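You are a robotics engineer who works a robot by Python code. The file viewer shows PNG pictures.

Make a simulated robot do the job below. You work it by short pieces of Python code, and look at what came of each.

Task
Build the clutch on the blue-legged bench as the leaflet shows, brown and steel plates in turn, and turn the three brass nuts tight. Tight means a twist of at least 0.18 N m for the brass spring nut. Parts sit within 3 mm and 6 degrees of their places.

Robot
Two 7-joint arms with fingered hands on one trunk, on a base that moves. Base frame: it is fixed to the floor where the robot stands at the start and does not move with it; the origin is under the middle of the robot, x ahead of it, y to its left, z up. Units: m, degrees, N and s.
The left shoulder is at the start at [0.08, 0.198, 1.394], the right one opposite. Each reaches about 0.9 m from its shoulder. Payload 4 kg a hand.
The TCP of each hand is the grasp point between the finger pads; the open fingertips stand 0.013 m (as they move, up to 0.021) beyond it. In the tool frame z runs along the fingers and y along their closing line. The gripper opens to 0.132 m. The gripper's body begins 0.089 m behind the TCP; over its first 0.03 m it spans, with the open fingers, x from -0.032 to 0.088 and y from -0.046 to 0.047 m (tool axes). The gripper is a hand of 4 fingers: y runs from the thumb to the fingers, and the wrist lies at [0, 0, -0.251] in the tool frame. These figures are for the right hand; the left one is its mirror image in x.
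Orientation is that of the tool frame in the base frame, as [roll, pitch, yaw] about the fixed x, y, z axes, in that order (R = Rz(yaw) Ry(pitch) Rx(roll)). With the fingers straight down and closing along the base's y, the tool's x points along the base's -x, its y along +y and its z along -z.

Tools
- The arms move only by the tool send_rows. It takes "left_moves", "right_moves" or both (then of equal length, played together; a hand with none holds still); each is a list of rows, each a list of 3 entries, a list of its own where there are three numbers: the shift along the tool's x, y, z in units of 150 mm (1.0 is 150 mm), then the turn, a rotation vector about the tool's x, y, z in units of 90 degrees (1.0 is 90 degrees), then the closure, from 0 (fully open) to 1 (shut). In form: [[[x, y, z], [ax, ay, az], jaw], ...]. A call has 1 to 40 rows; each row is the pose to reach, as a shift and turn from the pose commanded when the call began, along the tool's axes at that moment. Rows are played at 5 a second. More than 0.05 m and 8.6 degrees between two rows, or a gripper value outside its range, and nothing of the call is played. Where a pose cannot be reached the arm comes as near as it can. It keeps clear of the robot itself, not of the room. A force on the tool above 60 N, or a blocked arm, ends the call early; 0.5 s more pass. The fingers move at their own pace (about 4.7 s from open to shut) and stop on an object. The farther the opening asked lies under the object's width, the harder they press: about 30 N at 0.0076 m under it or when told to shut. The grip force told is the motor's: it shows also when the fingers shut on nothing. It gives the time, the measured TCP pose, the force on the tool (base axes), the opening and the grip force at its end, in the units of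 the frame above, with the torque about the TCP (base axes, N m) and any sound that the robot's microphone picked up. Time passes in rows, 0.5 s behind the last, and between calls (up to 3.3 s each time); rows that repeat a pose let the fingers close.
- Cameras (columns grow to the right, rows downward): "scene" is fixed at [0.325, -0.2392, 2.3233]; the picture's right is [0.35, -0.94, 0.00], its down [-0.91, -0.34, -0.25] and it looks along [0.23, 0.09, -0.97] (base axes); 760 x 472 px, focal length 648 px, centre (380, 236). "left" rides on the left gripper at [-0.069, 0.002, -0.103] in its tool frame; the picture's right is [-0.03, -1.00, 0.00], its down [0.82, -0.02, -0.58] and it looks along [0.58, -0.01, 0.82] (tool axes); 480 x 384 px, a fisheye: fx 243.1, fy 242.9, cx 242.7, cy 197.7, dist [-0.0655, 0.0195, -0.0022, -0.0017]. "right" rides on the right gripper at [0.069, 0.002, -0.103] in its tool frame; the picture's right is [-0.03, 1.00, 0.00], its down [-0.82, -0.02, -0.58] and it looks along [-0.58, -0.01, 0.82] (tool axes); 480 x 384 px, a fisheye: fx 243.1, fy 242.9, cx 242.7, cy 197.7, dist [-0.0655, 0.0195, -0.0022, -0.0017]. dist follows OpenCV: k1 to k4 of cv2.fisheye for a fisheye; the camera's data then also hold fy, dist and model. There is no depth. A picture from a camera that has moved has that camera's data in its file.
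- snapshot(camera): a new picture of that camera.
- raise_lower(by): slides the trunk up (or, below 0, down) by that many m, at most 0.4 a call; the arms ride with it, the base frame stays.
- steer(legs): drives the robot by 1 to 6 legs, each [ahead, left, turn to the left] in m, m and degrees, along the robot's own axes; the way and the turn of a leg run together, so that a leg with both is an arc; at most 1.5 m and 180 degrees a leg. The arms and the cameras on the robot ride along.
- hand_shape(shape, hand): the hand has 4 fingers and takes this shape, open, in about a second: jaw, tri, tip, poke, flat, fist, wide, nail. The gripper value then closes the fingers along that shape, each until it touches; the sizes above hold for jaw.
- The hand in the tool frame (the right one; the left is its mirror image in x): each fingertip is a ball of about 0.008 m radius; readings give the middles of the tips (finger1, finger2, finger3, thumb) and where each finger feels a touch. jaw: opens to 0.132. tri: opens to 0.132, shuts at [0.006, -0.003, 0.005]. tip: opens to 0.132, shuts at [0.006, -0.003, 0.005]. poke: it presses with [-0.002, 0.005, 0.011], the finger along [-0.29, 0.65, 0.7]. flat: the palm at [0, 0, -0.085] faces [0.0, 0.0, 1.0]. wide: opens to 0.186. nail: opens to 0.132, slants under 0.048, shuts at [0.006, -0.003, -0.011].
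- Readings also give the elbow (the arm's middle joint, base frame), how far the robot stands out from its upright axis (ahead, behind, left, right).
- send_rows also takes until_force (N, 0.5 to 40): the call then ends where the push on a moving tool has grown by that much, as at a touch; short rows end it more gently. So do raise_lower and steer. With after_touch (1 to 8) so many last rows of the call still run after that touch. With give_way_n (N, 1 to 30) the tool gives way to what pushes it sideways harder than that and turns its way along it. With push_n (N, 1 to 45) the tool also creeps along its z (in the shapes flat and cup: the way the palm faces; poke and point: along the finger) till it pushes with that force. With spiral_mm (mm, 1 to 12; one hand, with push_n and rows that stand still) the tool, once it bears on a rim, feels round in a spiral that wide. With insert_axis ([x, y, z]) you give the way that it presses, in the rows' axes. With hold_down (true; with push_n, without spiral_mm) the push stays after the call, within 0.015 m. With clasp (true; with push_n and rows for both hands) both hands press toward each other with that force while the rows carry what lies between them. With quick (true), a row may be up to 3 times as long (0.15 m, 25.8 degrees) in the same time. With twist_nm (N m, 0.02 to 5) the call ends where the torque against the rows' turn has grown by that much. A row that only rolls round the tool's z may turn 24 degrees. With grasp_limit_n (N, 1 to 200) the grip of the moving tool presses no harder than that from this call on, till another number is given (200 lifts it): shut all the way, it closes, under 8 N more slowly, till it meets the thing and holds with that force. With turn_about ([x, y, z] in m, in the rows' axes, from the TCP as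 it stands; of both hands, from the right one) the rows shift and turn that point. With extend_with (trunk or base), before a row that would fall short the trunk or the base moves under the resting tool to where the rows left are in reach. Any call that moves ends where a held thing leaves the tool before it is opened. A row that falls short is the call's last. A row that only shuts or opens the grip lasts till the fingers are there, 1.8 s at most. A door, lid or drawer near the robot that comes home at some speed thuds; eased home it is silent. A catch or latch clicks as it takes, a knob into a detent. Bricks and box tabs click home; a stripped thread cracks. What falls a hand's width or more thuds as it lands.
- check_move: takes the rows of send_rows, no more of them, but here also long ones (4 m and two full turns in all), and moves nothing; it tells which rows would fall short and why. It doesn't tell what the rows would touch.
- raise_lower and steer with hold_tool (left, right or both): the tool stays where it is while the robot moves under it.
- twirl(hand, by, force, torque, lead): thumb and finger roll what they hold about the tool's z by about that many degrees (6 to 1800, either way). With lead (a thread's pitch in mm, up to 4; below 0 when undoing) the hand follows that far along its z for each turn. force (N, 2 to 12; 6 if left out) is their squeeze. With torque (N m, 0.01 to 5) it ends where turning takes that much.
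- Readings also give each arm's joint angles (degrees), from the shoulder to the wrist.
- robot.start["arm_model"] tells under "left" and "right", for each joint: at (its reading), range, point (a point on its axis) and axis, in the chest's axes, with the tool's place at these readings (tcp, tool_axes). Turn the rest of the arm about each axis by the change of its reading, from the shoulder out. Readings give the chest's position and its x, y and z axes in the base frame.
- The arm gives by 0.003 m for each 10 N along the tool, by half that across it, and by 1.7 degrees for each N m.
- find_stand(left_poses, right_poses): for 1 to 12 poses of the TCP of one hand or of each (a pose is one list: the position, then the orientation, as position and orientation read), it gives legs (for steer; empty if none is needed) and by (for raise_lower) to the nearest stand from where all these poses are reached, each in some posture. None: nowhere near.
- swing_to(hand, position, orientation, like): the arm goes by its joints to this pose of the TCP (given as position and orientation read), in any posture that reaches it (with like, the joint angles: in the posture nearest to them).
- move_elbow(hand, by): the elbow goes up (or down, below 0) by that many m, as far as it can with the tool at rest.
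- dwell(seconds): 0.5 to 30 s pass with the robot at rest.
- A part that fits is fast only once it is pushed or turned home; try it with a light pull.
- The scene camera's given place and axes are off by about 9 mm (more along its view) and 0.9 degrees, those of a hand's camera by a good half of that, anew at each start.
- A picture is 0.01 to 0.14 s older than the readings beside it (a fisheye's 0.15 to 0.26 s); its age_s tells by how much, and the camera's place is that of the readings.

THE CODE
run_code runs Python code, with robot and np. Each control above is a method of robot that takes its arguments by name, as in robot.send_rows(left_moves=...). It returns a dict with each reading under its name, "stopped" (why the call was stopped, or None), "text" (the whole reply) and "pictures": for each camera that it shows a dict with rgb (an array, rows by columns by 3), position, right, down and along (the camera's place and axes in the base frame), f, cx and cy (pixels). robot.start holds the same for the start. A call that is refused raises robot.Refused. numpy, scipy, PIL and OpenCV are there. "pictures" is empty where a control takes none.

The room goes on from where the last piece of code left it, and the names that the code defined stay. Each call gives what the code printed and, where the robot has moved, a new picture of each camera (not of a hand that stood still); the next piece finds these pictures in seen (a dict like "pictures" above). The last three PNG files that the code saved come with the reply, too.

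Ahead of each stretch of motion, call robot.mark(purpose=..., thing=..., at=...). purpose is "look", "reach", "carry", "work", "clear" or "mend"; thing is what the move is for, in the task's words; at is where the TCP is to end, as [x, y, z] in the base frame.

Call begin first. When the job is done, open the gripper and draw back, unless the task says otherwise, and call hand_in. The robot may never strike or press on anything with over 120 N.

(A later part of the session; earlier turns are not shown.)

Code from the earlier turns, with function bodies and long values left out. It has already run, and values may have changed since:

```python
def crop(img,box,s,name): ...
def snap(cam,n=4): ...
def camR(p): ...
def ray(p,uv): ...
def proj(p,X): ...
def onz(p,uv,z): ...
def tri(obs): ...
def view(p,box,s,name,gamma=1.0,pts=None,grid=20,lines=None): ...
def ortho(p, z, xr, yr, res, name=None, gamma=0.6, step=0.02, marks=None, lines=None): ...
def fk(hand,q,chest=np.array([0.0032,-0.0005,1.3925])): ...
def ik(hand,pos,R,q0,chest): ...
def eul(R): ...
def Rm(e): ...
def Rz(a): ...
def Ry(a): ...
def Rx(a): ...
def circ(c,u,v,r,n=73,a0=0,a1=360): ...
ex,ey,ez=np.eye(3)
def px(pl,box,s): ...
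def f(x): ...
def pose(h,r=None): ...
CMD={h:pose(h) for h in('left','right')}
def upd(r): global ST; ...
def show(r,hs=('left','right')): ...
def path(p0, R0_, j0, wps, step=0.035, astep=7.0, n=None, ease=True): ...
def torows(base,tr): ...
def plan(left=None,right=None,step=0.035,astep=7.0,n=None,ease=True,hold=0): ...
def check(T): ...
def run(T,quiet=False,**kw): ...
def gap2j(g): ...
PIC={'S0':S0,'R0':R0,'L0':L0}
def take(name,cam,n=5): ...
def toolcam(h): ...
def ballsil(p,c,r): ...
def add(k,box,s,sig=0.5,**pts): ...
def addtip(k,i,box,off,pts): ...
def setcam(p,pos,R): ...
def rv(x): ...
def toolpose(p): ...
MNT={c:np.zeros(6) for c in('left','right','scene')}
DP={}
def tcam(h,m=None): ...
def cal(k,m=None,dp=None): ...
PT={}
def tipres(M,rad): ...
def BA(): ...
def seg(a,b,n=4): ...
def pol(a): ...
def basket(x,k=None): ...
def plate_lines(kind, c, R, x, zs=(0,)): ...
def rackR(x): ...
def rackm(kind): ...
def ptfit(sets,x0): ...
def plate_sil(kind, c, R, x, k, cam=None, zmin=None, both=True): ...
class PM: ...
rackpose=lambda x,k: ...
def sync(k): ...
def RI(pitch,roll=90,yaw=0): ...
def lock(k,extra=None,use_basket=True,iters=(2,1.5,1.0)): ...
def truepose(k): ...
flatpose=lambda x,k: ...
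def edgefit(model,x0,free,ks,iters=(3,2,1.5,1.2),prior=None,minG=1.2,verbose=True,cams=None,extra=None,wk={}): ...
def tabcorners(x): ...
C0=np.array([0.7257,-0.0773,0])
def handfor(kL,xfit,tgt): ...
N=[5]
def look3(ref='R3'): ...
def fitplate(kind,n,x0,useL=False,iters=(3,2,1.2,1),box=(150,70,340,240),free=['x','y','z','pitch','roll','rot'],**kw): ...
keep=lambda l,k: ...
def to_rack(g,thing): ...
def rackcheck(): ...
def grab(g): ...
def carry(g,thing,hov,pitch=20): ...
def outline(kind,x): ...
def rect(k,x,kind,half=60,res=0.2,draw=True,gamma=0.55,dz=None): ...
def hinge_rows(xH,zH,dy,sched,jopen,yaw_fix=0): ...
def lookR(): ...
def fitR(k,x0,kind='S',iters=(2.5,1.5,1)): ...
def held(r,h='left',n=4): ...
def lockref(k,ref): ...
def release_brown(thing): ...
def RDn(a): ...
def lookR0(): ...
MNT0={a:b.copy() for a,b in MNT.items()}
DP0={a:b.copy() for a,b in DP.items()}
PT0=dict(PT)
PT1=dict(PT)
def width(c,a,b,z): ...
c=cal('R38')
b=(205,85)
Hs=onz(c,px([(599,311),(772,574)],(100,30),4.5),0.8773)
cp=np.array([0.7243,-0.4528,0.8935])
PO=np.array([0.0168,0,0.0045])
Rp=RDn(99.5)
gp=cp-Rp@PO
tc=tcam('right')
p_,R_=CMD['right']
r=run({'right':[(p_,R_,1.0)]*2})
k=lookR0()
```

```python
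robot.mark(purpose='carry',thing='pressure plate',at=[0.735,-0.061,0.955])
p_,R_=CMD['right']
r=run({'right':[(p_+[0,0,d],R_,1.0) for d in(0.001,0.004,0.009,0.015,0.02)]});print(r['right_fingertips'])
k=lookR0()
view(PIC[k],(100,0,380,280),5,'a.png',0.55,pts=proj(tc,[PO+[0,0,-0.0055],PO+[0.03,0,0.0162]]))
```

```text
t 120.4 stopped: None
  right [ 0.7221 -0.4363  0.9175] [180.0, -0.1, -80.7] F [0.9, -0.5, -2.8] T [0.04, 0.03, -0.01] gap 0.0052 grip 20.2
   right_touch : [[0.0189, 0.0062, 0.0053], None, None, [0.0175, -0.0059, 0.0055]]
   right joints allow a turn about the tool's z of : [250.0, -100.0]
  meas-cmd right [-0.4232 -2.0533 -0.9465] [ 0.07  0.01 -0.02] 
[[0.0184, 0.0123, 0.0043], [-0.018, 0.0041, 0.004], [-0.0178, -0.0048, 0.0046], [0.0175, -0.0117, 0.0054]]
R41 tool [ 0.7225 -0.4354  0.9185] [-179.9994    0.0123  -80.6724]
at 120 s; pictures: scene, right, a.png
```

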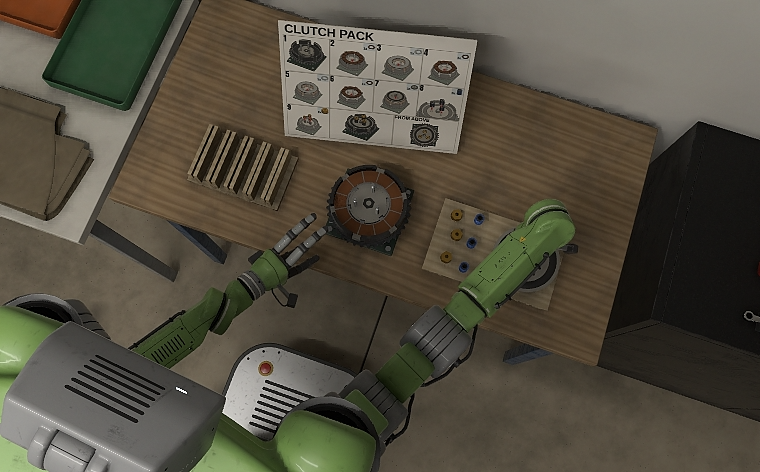

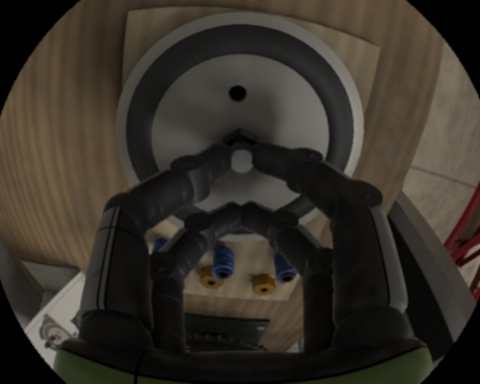

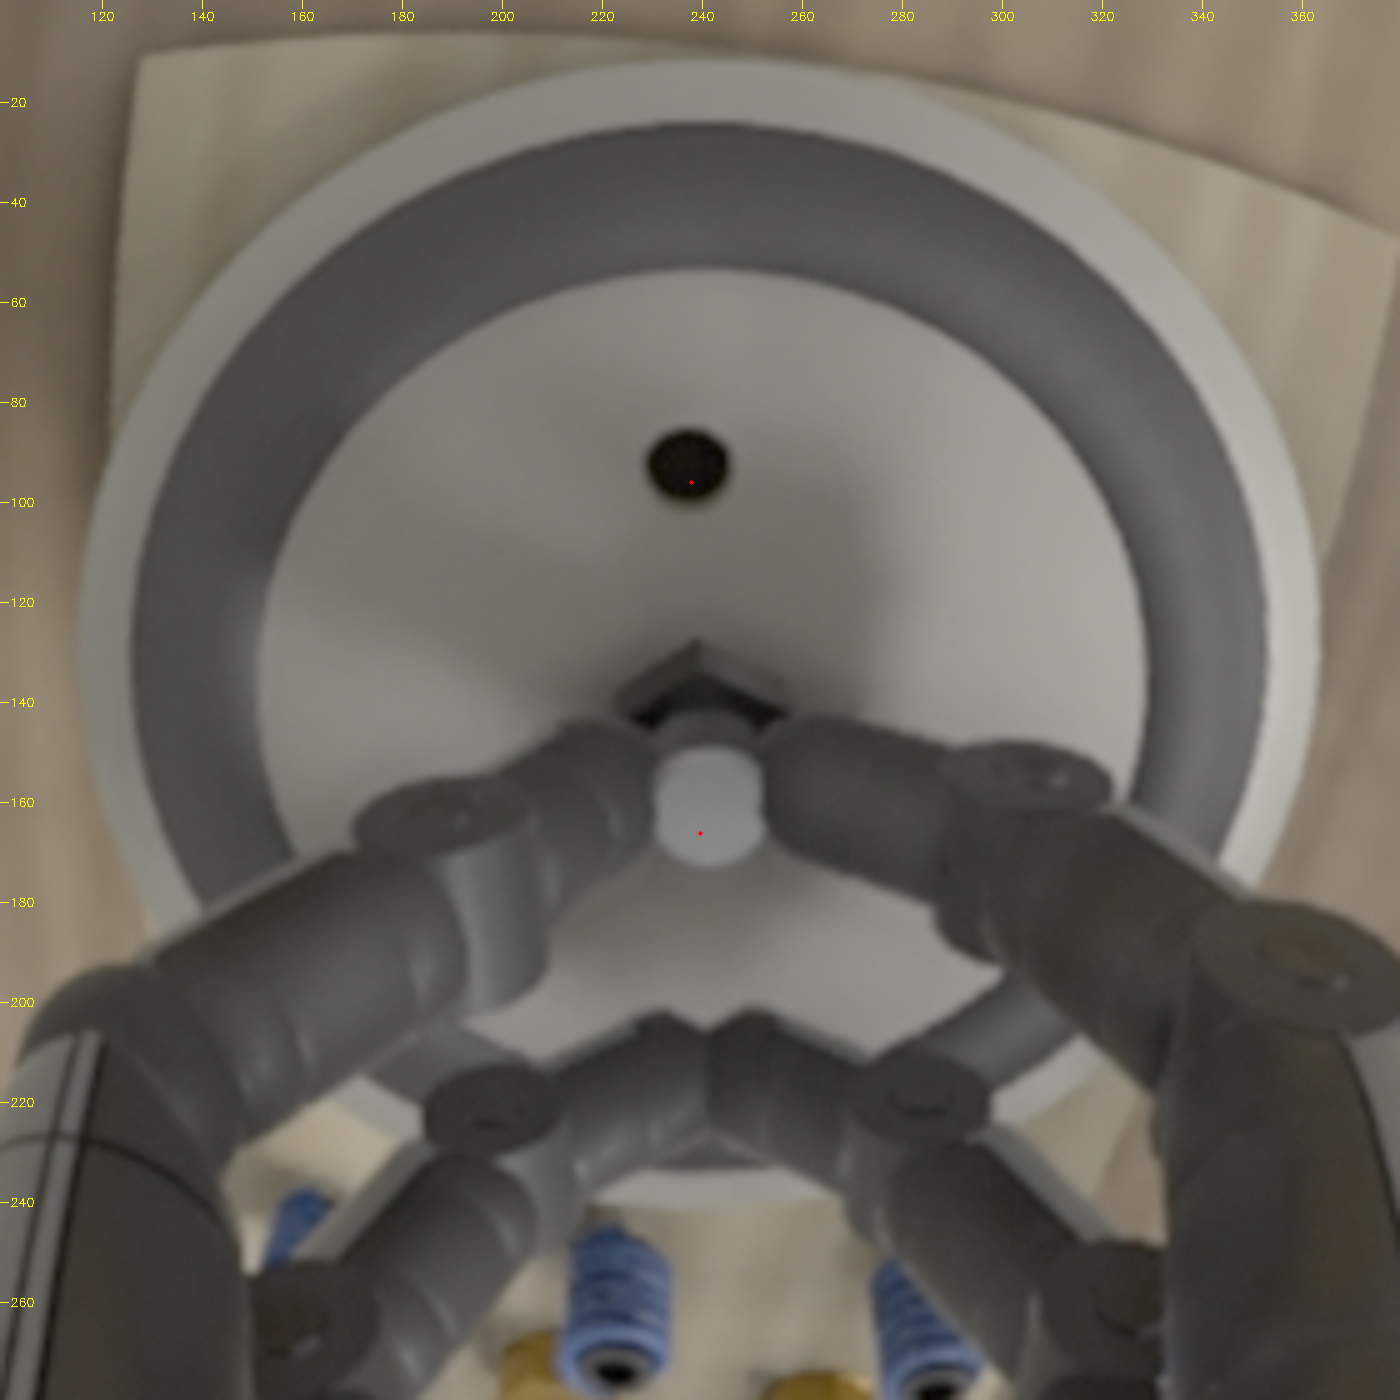

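```python
def ppm(x,k=None,side=False):
    c,R=flatpose(x,0);L=[]
    for rr in (x['r0'],x['r1'],x['r2']):
        L+=[circ([0,0,0],ex,ey,rr,10,a+2,a+43) for a in range(0,360,45)]
    L.append(circ(pol(240)*30,ex,ey,x['rh'],40))
    hx=[pol(240+a)*10.95 for a in(-60,0,60)]
    L+=[seg(hx[0],hx[1],8),seg(hx[1],hx[2],8)]
    return [(l@R.T+c)/1000 for l in L]
xp=dict(x=724.3,y=-452.8,z=877.3,pitch=0,roll=0,rot=39.5,r0=76,r1=68,r2=51.5,rh=4.25)
xp=edgefit(ppm,xp,['x','y','rot','r0','r1','r2','rh'],['R38'],iters=(4,3,2,1))
CMD['right']=(CMD['right'][0],CMD['right'][1])
Rb=RDn(60);PO2=np.array([0.0192,0,0.0215]);pb=np.array([0.7257,-0.0773,0.990])-Rb@PO2
p_=CMD['right'][0]
T=plan(right=[(p_+[0,0.012,0.05],RDn(98),1),([0.73,-0.25,1.02],RDn(78),1),(pb,Rb,1)],step=0.025,astep=4)
r=run(T)
k=lookR0();kl='L%d'%N[0];take(kl,'left',8);lock(kl)
P_,R_=truepose(k);c=(P_+R_@PO2)*1000
xq=edgefit(ppm,dict(xp,x=c[0],y=c[1],z=c[2],rot=0),['x','y','z','pitch','roll','rot'],[k],iters=(4,3,2,1))
view(PIC[k],(100,0,380,280),4,'a.png',0.55,lines=[proj(cal(k),l) for l in ppm(xq)])
view(PIC[kl],(150,30,290,200),7,'b.png',0.6,lines=[proj(cal(kl),l) for l in ppm(xq)[:8]],grid=10)
```

```text
{'x': 724.29, 'y': -452.76, 'rot': 39.59, 'r0': 75.74, 'r1': 68.48, 'r2': 51.92, 'rh': 4.39} med 0.12 n 252 / 296
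t 125.2 stopped: None
  right [ 0.7328 -0.0615  1.0125] [179.7, -0.1, -119.6] F [-0.1, -0.1, -2.8] T [0.07, -0.02, -0.01] gap 0.0054 grip 29.8
   right_touch : [[0.0177, 0.0081, 0.0051], None, None, [0.0182, -0.0059, 0.0048]]
   right joints allow a turn about the tool's z of : [200.0, -170.0]
  meas-cmd right [-2.5    -0.8277  1.    ] [0.06 0.31 0.4 ] 
R42 tool [ 0.7327 -0.0614  1.0122] [ 179.7418   -0.107  -119.6007]
lock L42 [-0.61  0.6  -0.76  0.03  0.    0.03]
{'x': 723.45, 'y': -76.93, 'z': 990.17, 'pitch': -2.6, 'roll': -1.81, 'rot': 1.41} med 0.13 n 239 / 296
at 125 s; pictures: scene, right, a.png, b.png
```

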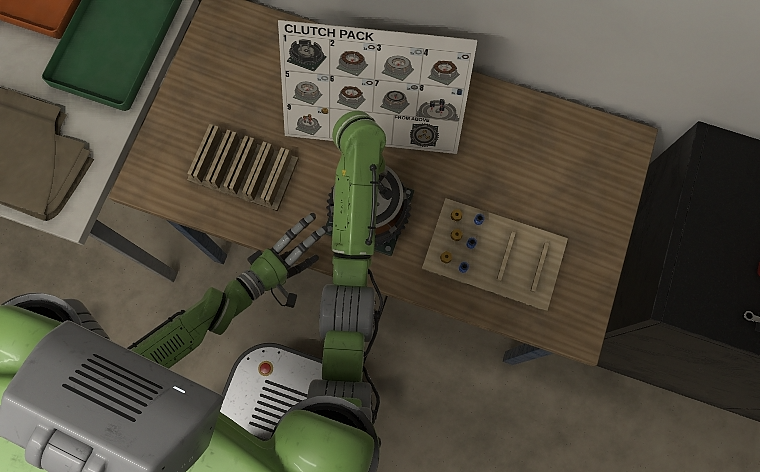

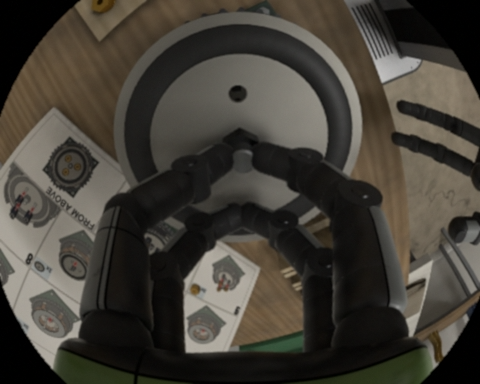

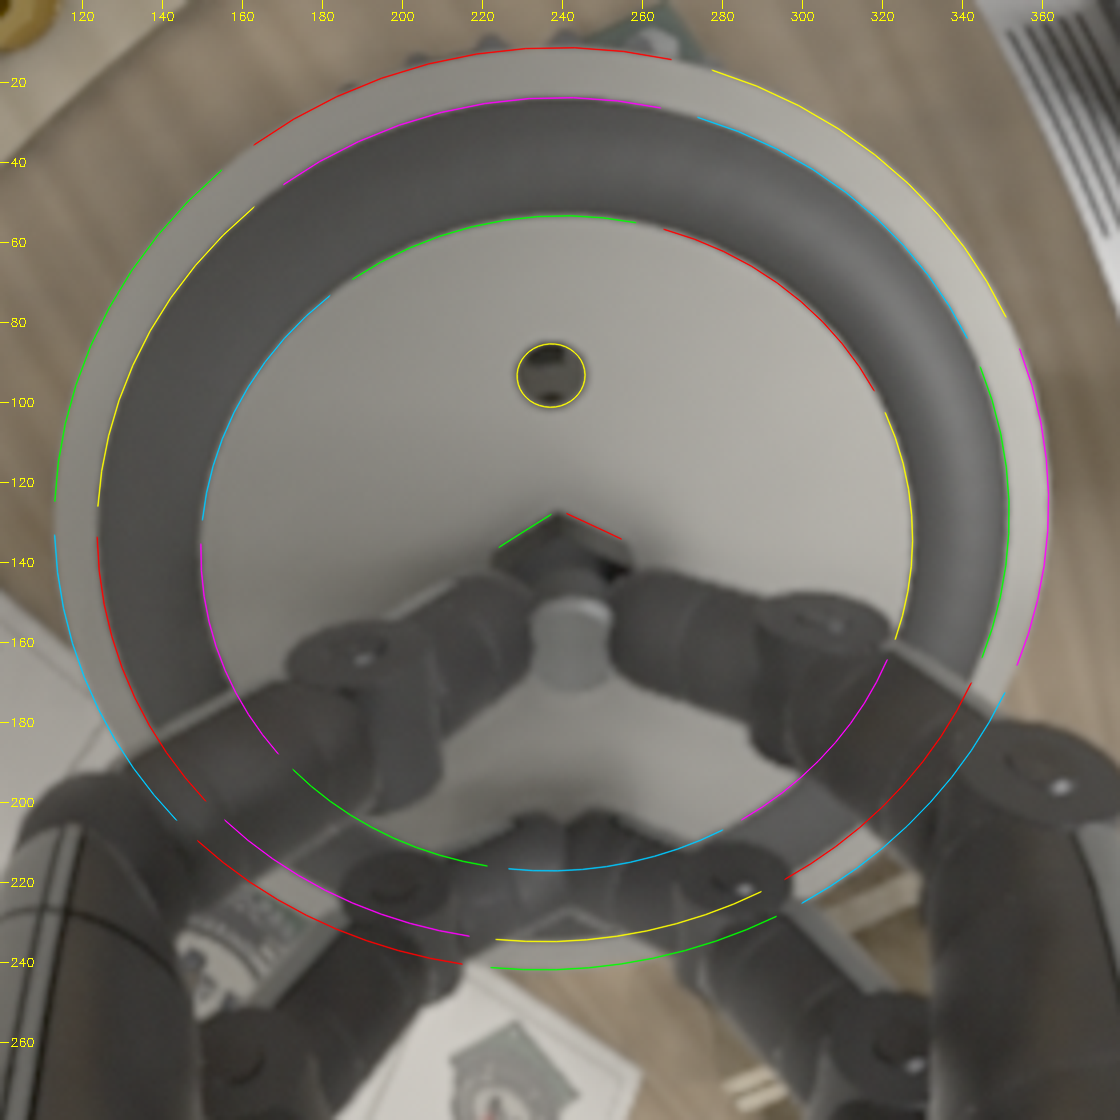

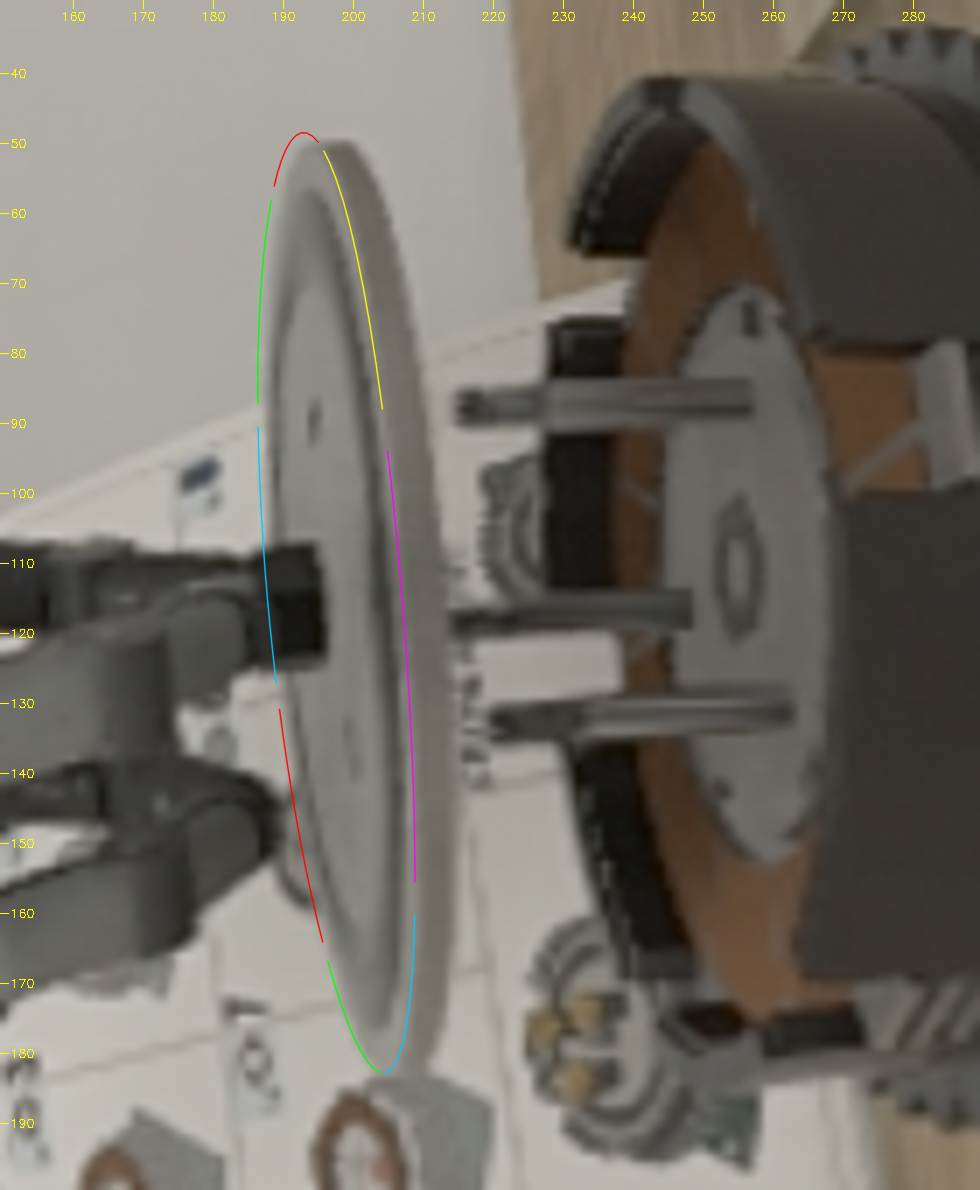

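```python
def ppL(x,k=None):
    c,R=flatpose(x,0);L=[circ([0,0,0],ex,ey,x['r0'],12,a+1,a+29) for a in range(0,360,30)]
    L+=[circ([0,0,-x['t']],ex,ey,x['r0'],12,a+1,a+29) for a in range(90,240,30)]
    d=cal(k)['position']*1000-c;a0=np.degrees(np.arctan2(d[1],d[0]))-x['rot'];da=np.degrees(np.arccos(x['r0']/np.hypot(*d[:2])))
    L+=[seg(pol(a0+s*da)*x['r0'],pol(a0+s*da)*x['r0']-ez*x['t'],12) for s in(-1,1)]
    return [(l@R.T+c)/1000 for l in L]
xl=edgefit(ppL,dict(xq,t=5),['x','y','z','pitch','roll','t'],[kl],iters=(2,1.5,1),prior={'x':(xq['x'],1.0)})
tgt=dict(x=725.7,y=-77.3,z=975.5,pitch=0,roll=0,rot=-0.2)
xm=dict(xq);xm['y']=(xq['y']+2*xl['y'])/3;xm['x']=(2*xq['x']+xl['x'])/3
sync(k);p_,R_=handfor(k,xm,tgt);print(p_,eul(R_))
r=run(plan(right=[(p_,R_,1)],step=0.006))
def lookpp(x0):
    k=lookR0();kl='L%d'%N[0];take(kl,'left',8);lock(kl)
    xq=edgefit(ppm,dict(xp,**x0),['x','y','z','pitch','roll','rot'],[k],iters=(4,3,2,1))
    xl=edgefit(ppL,dict(xq,t=5),['x','y','z','pitch','roll','t'],[kl],iters=(2,1.5,1),prior={'x':(xq['x'],1.0)})
    st=[circ(C0+pol(a)*0.03+ez*0.967,ex,ey,0.003) for a in(0,120,240)]
    view(PIC[k],(205,65,275,135),12,'a.png',0.5,lines=[proj(cal(k),st[2])],grid=10)
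    view(PIC[kl],(170,30,290,200),7,'b.png',0.6,lines=[proj(cal(kl),l) for l in ppL(xl,kl)+st],grid=10)
    return k,xq,xl
k,xq,xl=lookpp(tgt)
```

```text
{'x': 725.28, 'y': -75.9, 'z': 989.46, 'pitch': -1.47, 'roll': -1.29, 't': 6.1} med 0.25 n 215 / 240
[ 0.7357 -0.0634  0.9976] [ 176.5856    0.1853 -121.1688]
t 126.5 stopped: None
  right [ 0.7383 -0.0648  0.9986] [176.8, 0.1, -121.1] F [-0.3, -0.5, -2.7] T [0.07, 0.02, 0.02] gap 0.0054 grip 30.0
   right_touch : [[0.018, 0.008, 0.0051], None, None, [0.0187, -0.0061, 0.0049]]
   right joints allow a turn about the tool's z of : [190.0, -180.0]
  meas-cmd right [ 2.6137 -1.4093  0.992 ] [-0.18 -0.14  0.07] 
R43 tool [ 0.7372 -0.0638  0.9981] [ 176.7866    0.1502 -121.0225]
lock L43 [-0.63  0.67 -0.81  0.04  0.    0.04]
{'x': 726.71, 'y': -78.53, 'z': 975.99, 'pitch': -0.12, 'roll': -0.23, 'rot': -0.0} med 0.12 n 242 / 296
{'x': 727.81, 'y': -77.84, 'z': 975.96, 'pitch': 0.65, 'roll': 0.46, 't': 6.24} med 0.22 n 213 / 240
at 126 s; pictures: scene, right, a.png, b.png
```

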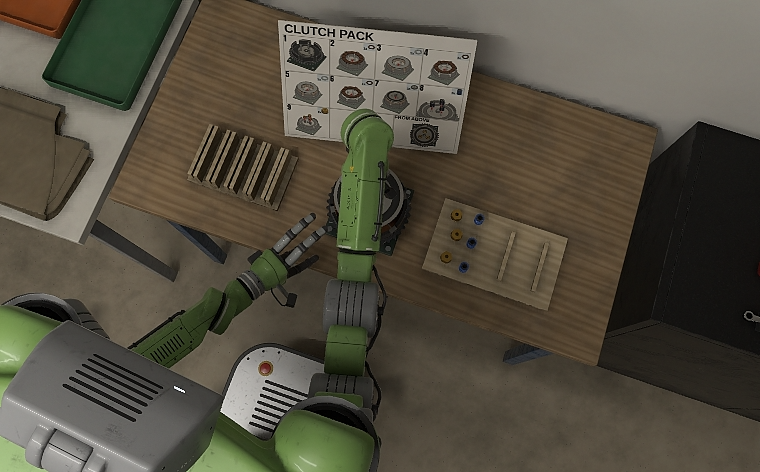

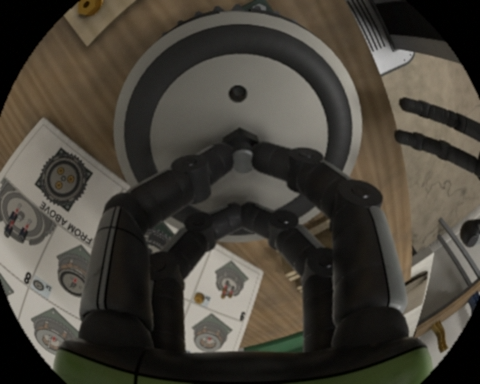

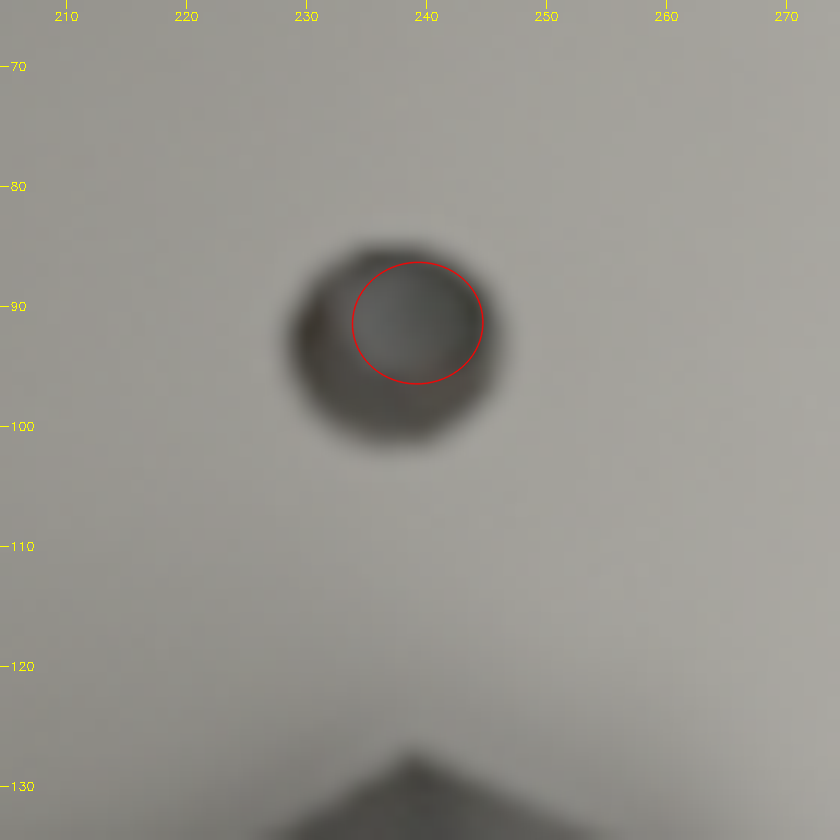

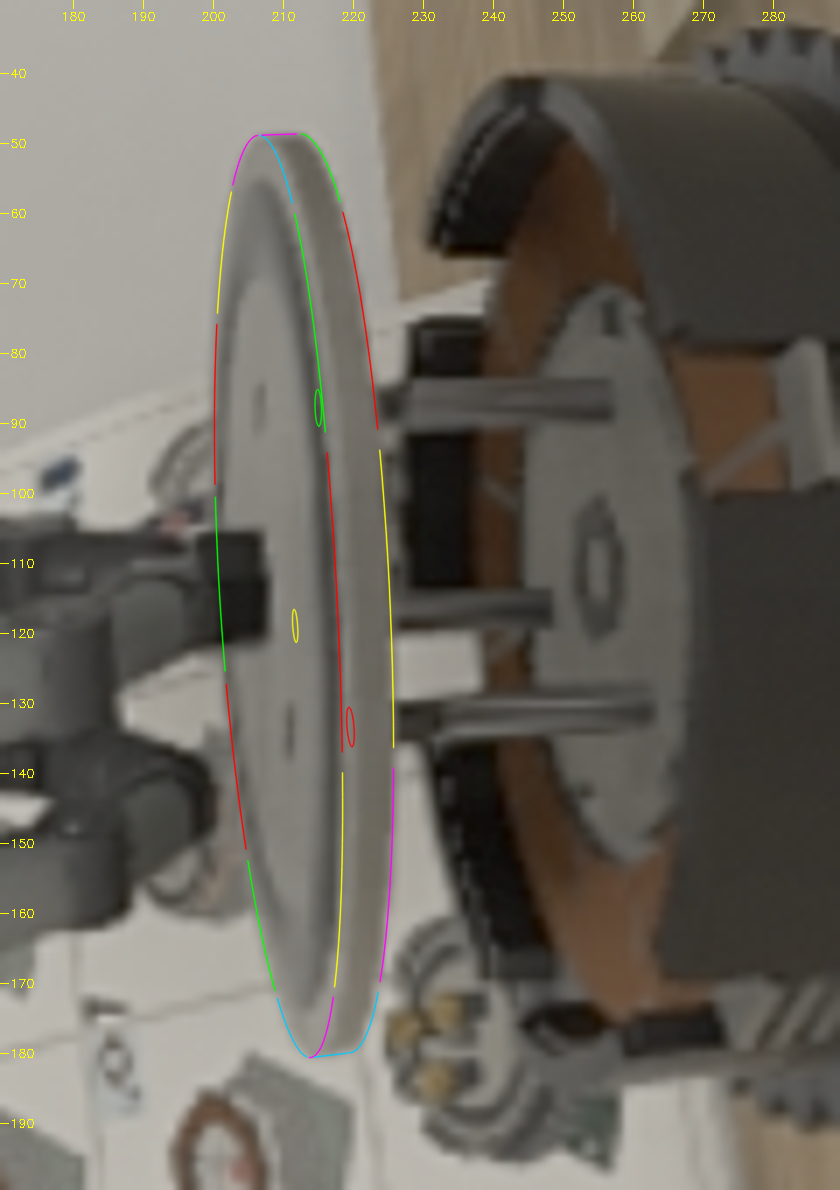

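```python
p_,R_=CMD['right'];p1=p_+[-0.0010,0.0007,0]
tr=[(p1-[0,0,0.0005],R_,1)]+[(p1-[0,0,d],R_,1) for d in(0.002,0.004,0.007,0.010,0.013)]
r=run({'right':tr},until_force=3.5)
k,xq,xl=lookpp(dict(tgt,z=(truepose(k)[0][2]-0.0221+ (pose('right')[0][2]-0.9986))*1000))
```

```text
t 128.0 stopped: None
  right [ 0.7362 -0.0622  0.9855] [176.9, 0.3, -121.6] F [0.4, -0.3, -3.0] T [-0.02, -0.04, 0.02] gap 0.0054 grip 30.6
   right_touch : [[0.0182, 0.0077, 0.0055], None, None, [0.018, -0.0062, 0.005]]
   right joints allow a turn about the tool's z of : [190.0, -180.0]
  meas-cmd right [1.5137 0.4907 0.892 ] [-0.07 -0.33 -0.43] 
R44 tool [ 0.736  -0.0629  0.986 ] [ 176.8571    0.316  -121.5487]
lock L44 [-0.5   0.83 -0.93  0.03 -0.01  0.03]
{'x': 725.76, 'y': -77.21, 'z': 963.77, 'pitch': -0.42, 'roll': -0.31, 'rot': 2.05} med 0.11 n 228 / 296
{'x': 725.75, 'y': -76.47, 'z': 962.74, 'pitch': 0.37, 'roll': 0.13, 't': 5.13} med 0.16 n 205 / 240
at 128 s; pictures: scene, right, a.png, b.png
```

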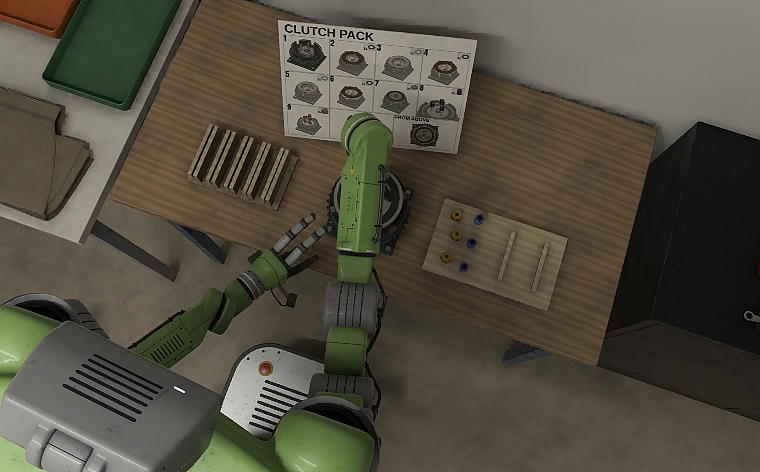

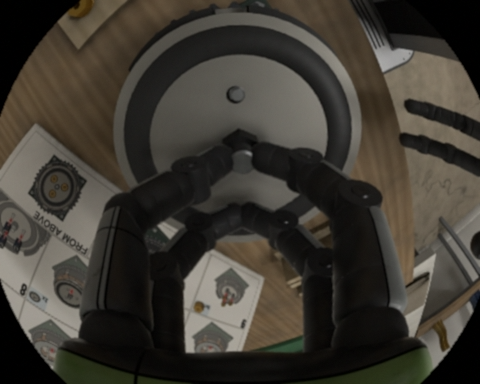

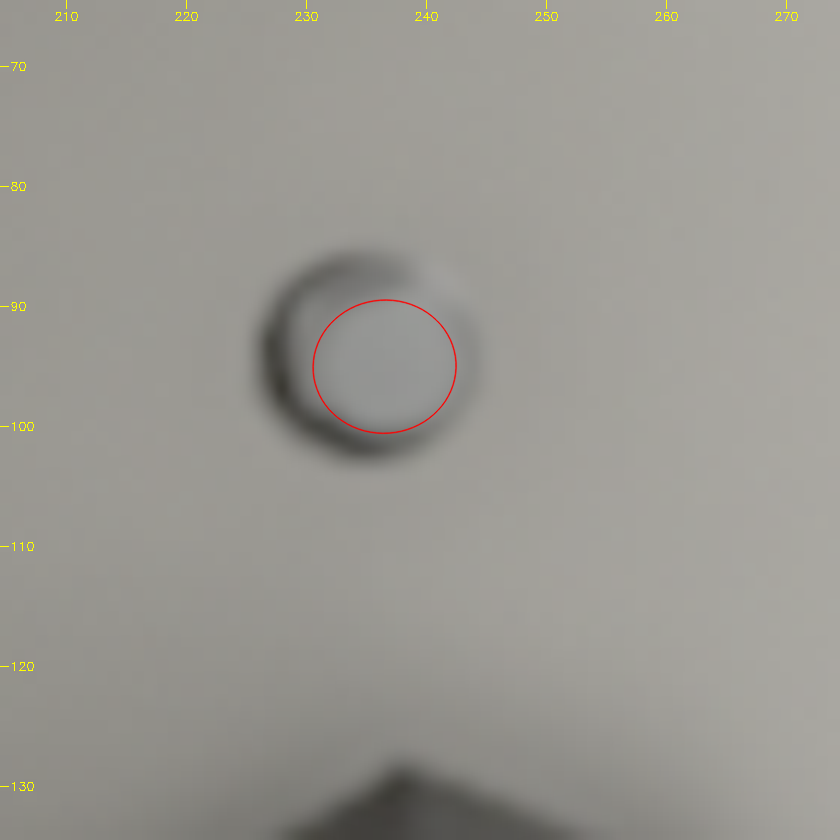

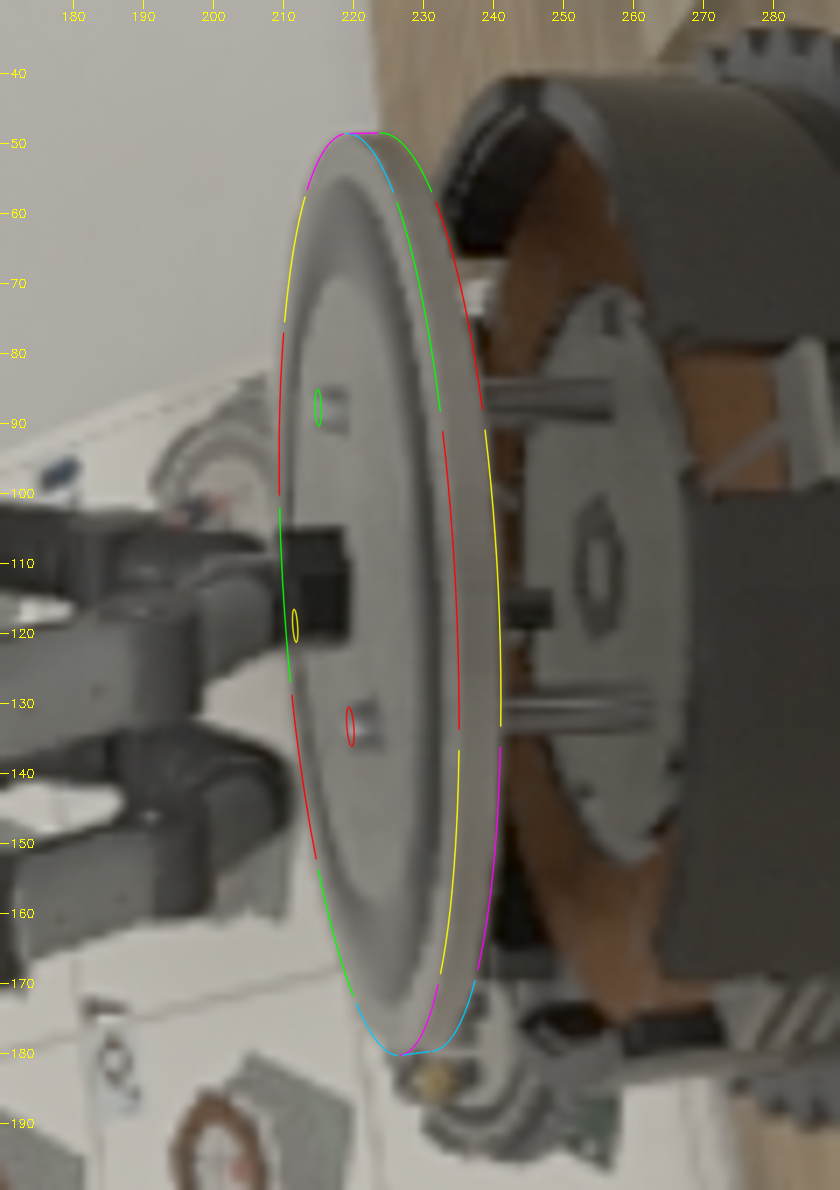

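```python
p_,R_=CMD['right']
tr=[(p_-[0,0,d],R_,1) for d in(0.003,0.008,0.013,0.018,0.023,0.028,0.032,0.0345,0.036,0.0375)]
r=run({'right':tr},until_force=4.5)
k,xq,xl=lookpp(dict(tgt,rot=1.5,z=(pose('right')[0][2]-0.0223)*1000))
```

```text
t 130.5 stopped: None
  right [ 0.7354 -0.062   0.9492] [176.9, 0.2, -121.6] F [-0.7, -0.3, 1.4] T [0.02, 0.04, 0.0] gap 0.0055 grip 30.1
   right_touch : [[0.0187, 0.0082, 0.0054], None, None, [0.0186, -0.0065, 0.0046]]
   right joints allow a turn about the tool's z of : [180.0, -180.0]
  meas-cmd right [0.7137 0.6907 2.092 ] [-0.15 -0.28 -0.43] 
R45 tool [ 0.7355 -0.0619  0.9494] [ 176.9144    0.2559 -121.5818]
lock L45 [-0.64  0.55 -1.07  0.02  0.03  0.04]
{'x': 725.12, 'y': -76.35, 'z': 927.42, 'pitch': -0.35, 'roll': -0.27, 'rot': 1.45} med 0.13 n 229 / 296
{'x': 725.62, 'y': -76.65, 'z': 926.06, 'pitch': -0.09, 'roll': 0.01, 't': 6.75} med 0.12 n 119 / 240
at 131 s; pictures: scene, right, a.png, b.png
```

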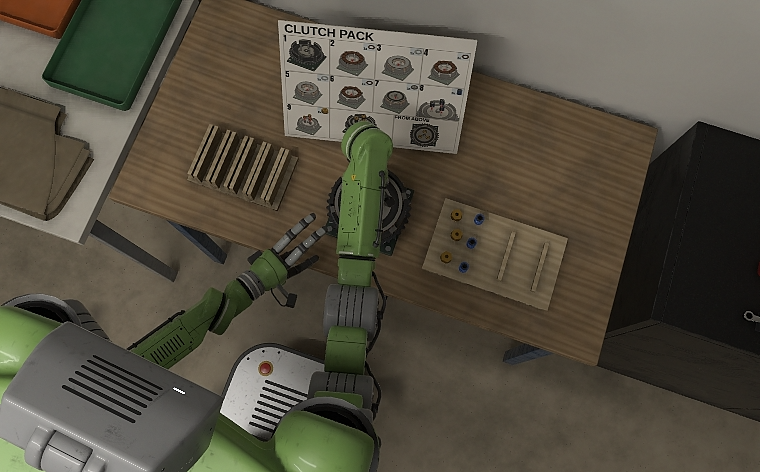

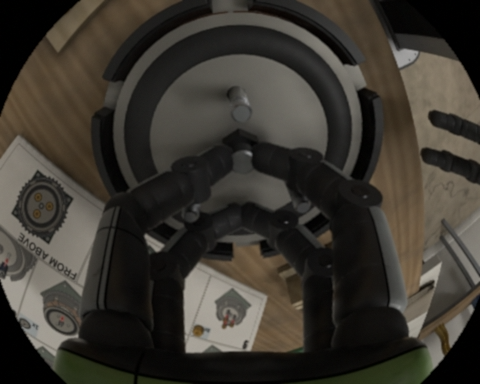

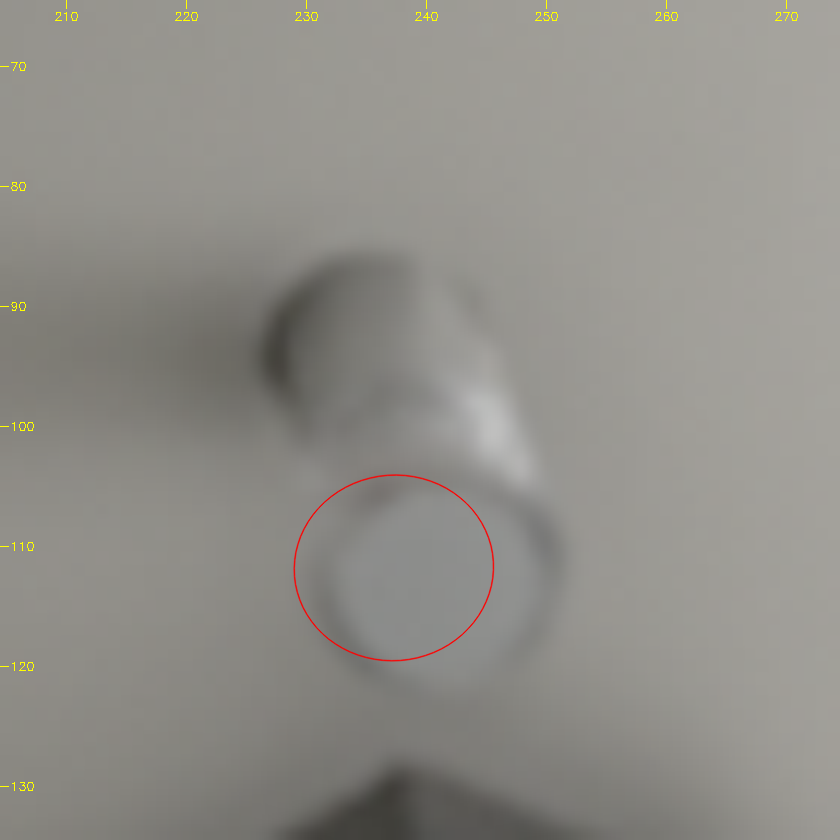

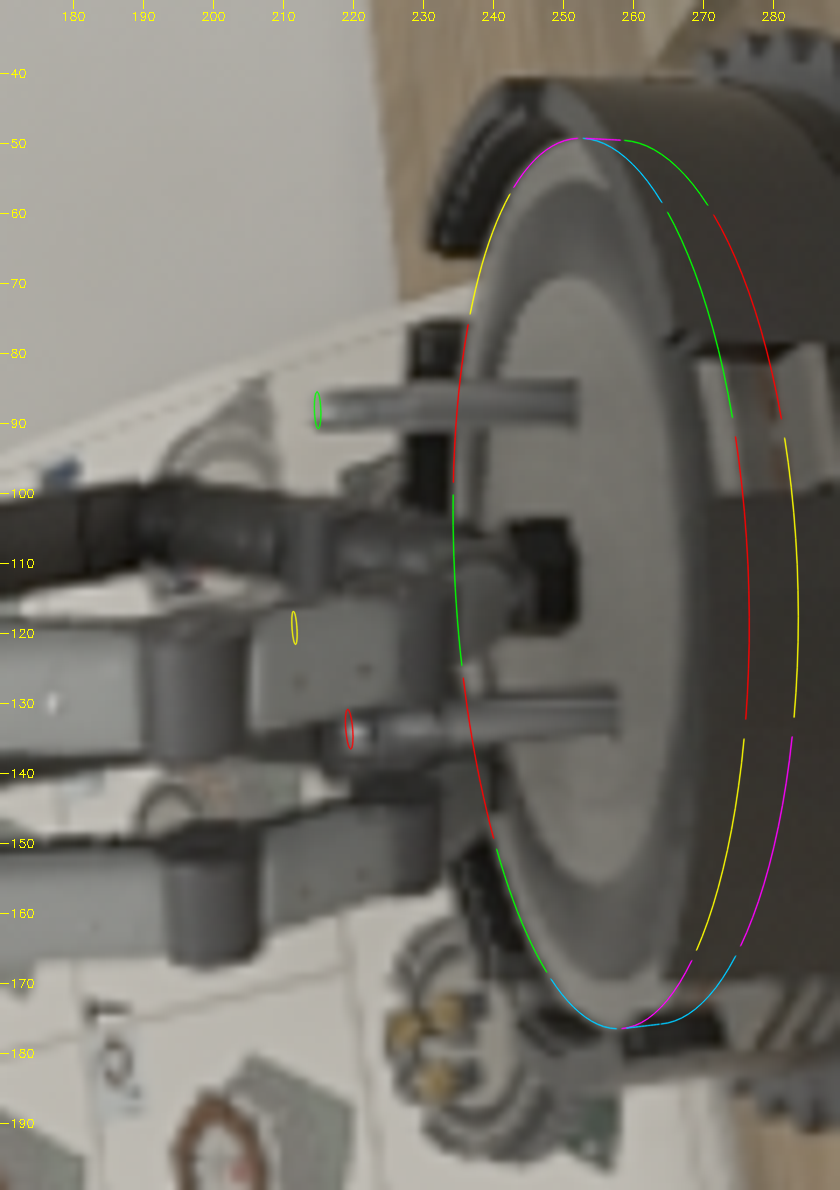

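```python
PT.update({n_:PT1[n_] for n_ in('sp0','sp1','sp2','n0','n1','n2')})
PO=np.array([0.018,0,0.0048]);js=gap2j(0.034)
p_,R_=CMD['right']
robot.mark(purpose='clear',thing='pressure plate',at=(p_+[0,0,0.045]).tolist())
r=run({'right':[(p_+[0,0,0.001],R_,js)]*2+[(p_+[0,0,d],R_,js) for d in(0.004,0.011,0.021,0.032,0.041,0.046)]});print(r['right_fingertips'])
k=lookR();sync(k)
xq=edgefit(ppm,dict(xp,x=725.5,y=-76.8,z=927,rot=1),['x','y','z','pitch','roll'],[k],iters=(3,2,1))
view(PIC[k],(150,40,330,220),7,'b.png',0.55,lines=[proj(cal(k),circ(C0+pol(a)*0.03+ez*0.967,ex,ey,0.003)) for a in(0,120,240)])
Rs=RDn(-50);g=np.array([*PT['sp2'][:2],0.8825])-Rs@PO
robot.mark(purpose='reach',thing='first spring',at=g.tolist())
r=run(plan(right=[([0.775,-0.25,0.985],RDn(-15),js),(g+[0,0,0.024],Rs,js,0.025)],step=0.03,astep=7.5))
k=lookR0()
view(PIC[k],(160,80,330,250),7,'a.png',0.55,pts=proj(cal(k),[PT['sp2']]))
```

```text
t 132.6 stopped: None
  right [ 0.7343 -0.0629  0.9936] [176.9, 0.2, -121.6] F [0.6, 0.2, -0.2] T [0.01, 0.0, -0.02] gap 0.0349 grip 0.0
   right joints allow a turn about the tool's z of : [190.0, -180.0]
  meas-cmd right [-0.3863 -0.2093  0.492 ] [-0.15 -0.28 -0.43] 
[[0.0179, 0.0251, 0.0049], [-0.0189, 0.0244, 0.0049], [-0.0182, -0.0248, 0.0047], [0.0181, -0.0255, 0.0042]]
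lock R46 [ 1.12  0.28 -1.88  0.03 -0.03 -0.07]
tool [ 0.7353 -0.0627  0.992 ] [ 176.8895    0.2817 -121.663 ]
{'x': 725.53, 'y': -76.95, 'z': 926.54, 'pitch': -0.39, 'roll': -0.37} med 0.14 n 247 / 296
t 137.0 stopped: None
  right [ 0.7985 -0.343   0.9116] [-180.0, -0.2, 130.3] F [-0.5, -0.3, 0.9] T [0.02, 0.01, 0.01] gap 0.0349 grip 0.1
   right joints allow a turn about the tool's z of : [80.0, -270.0]
  meas-cmd right [ 2.3763 -0.774   0.3   ] [0.15 0.13 0.3 ] 
R47 tool [ 0.7982 -0.3423  0.9122] [179.9699  -0.2001 130.3594]
at 137 s; pictures: scene, right, b.png, a.png
```

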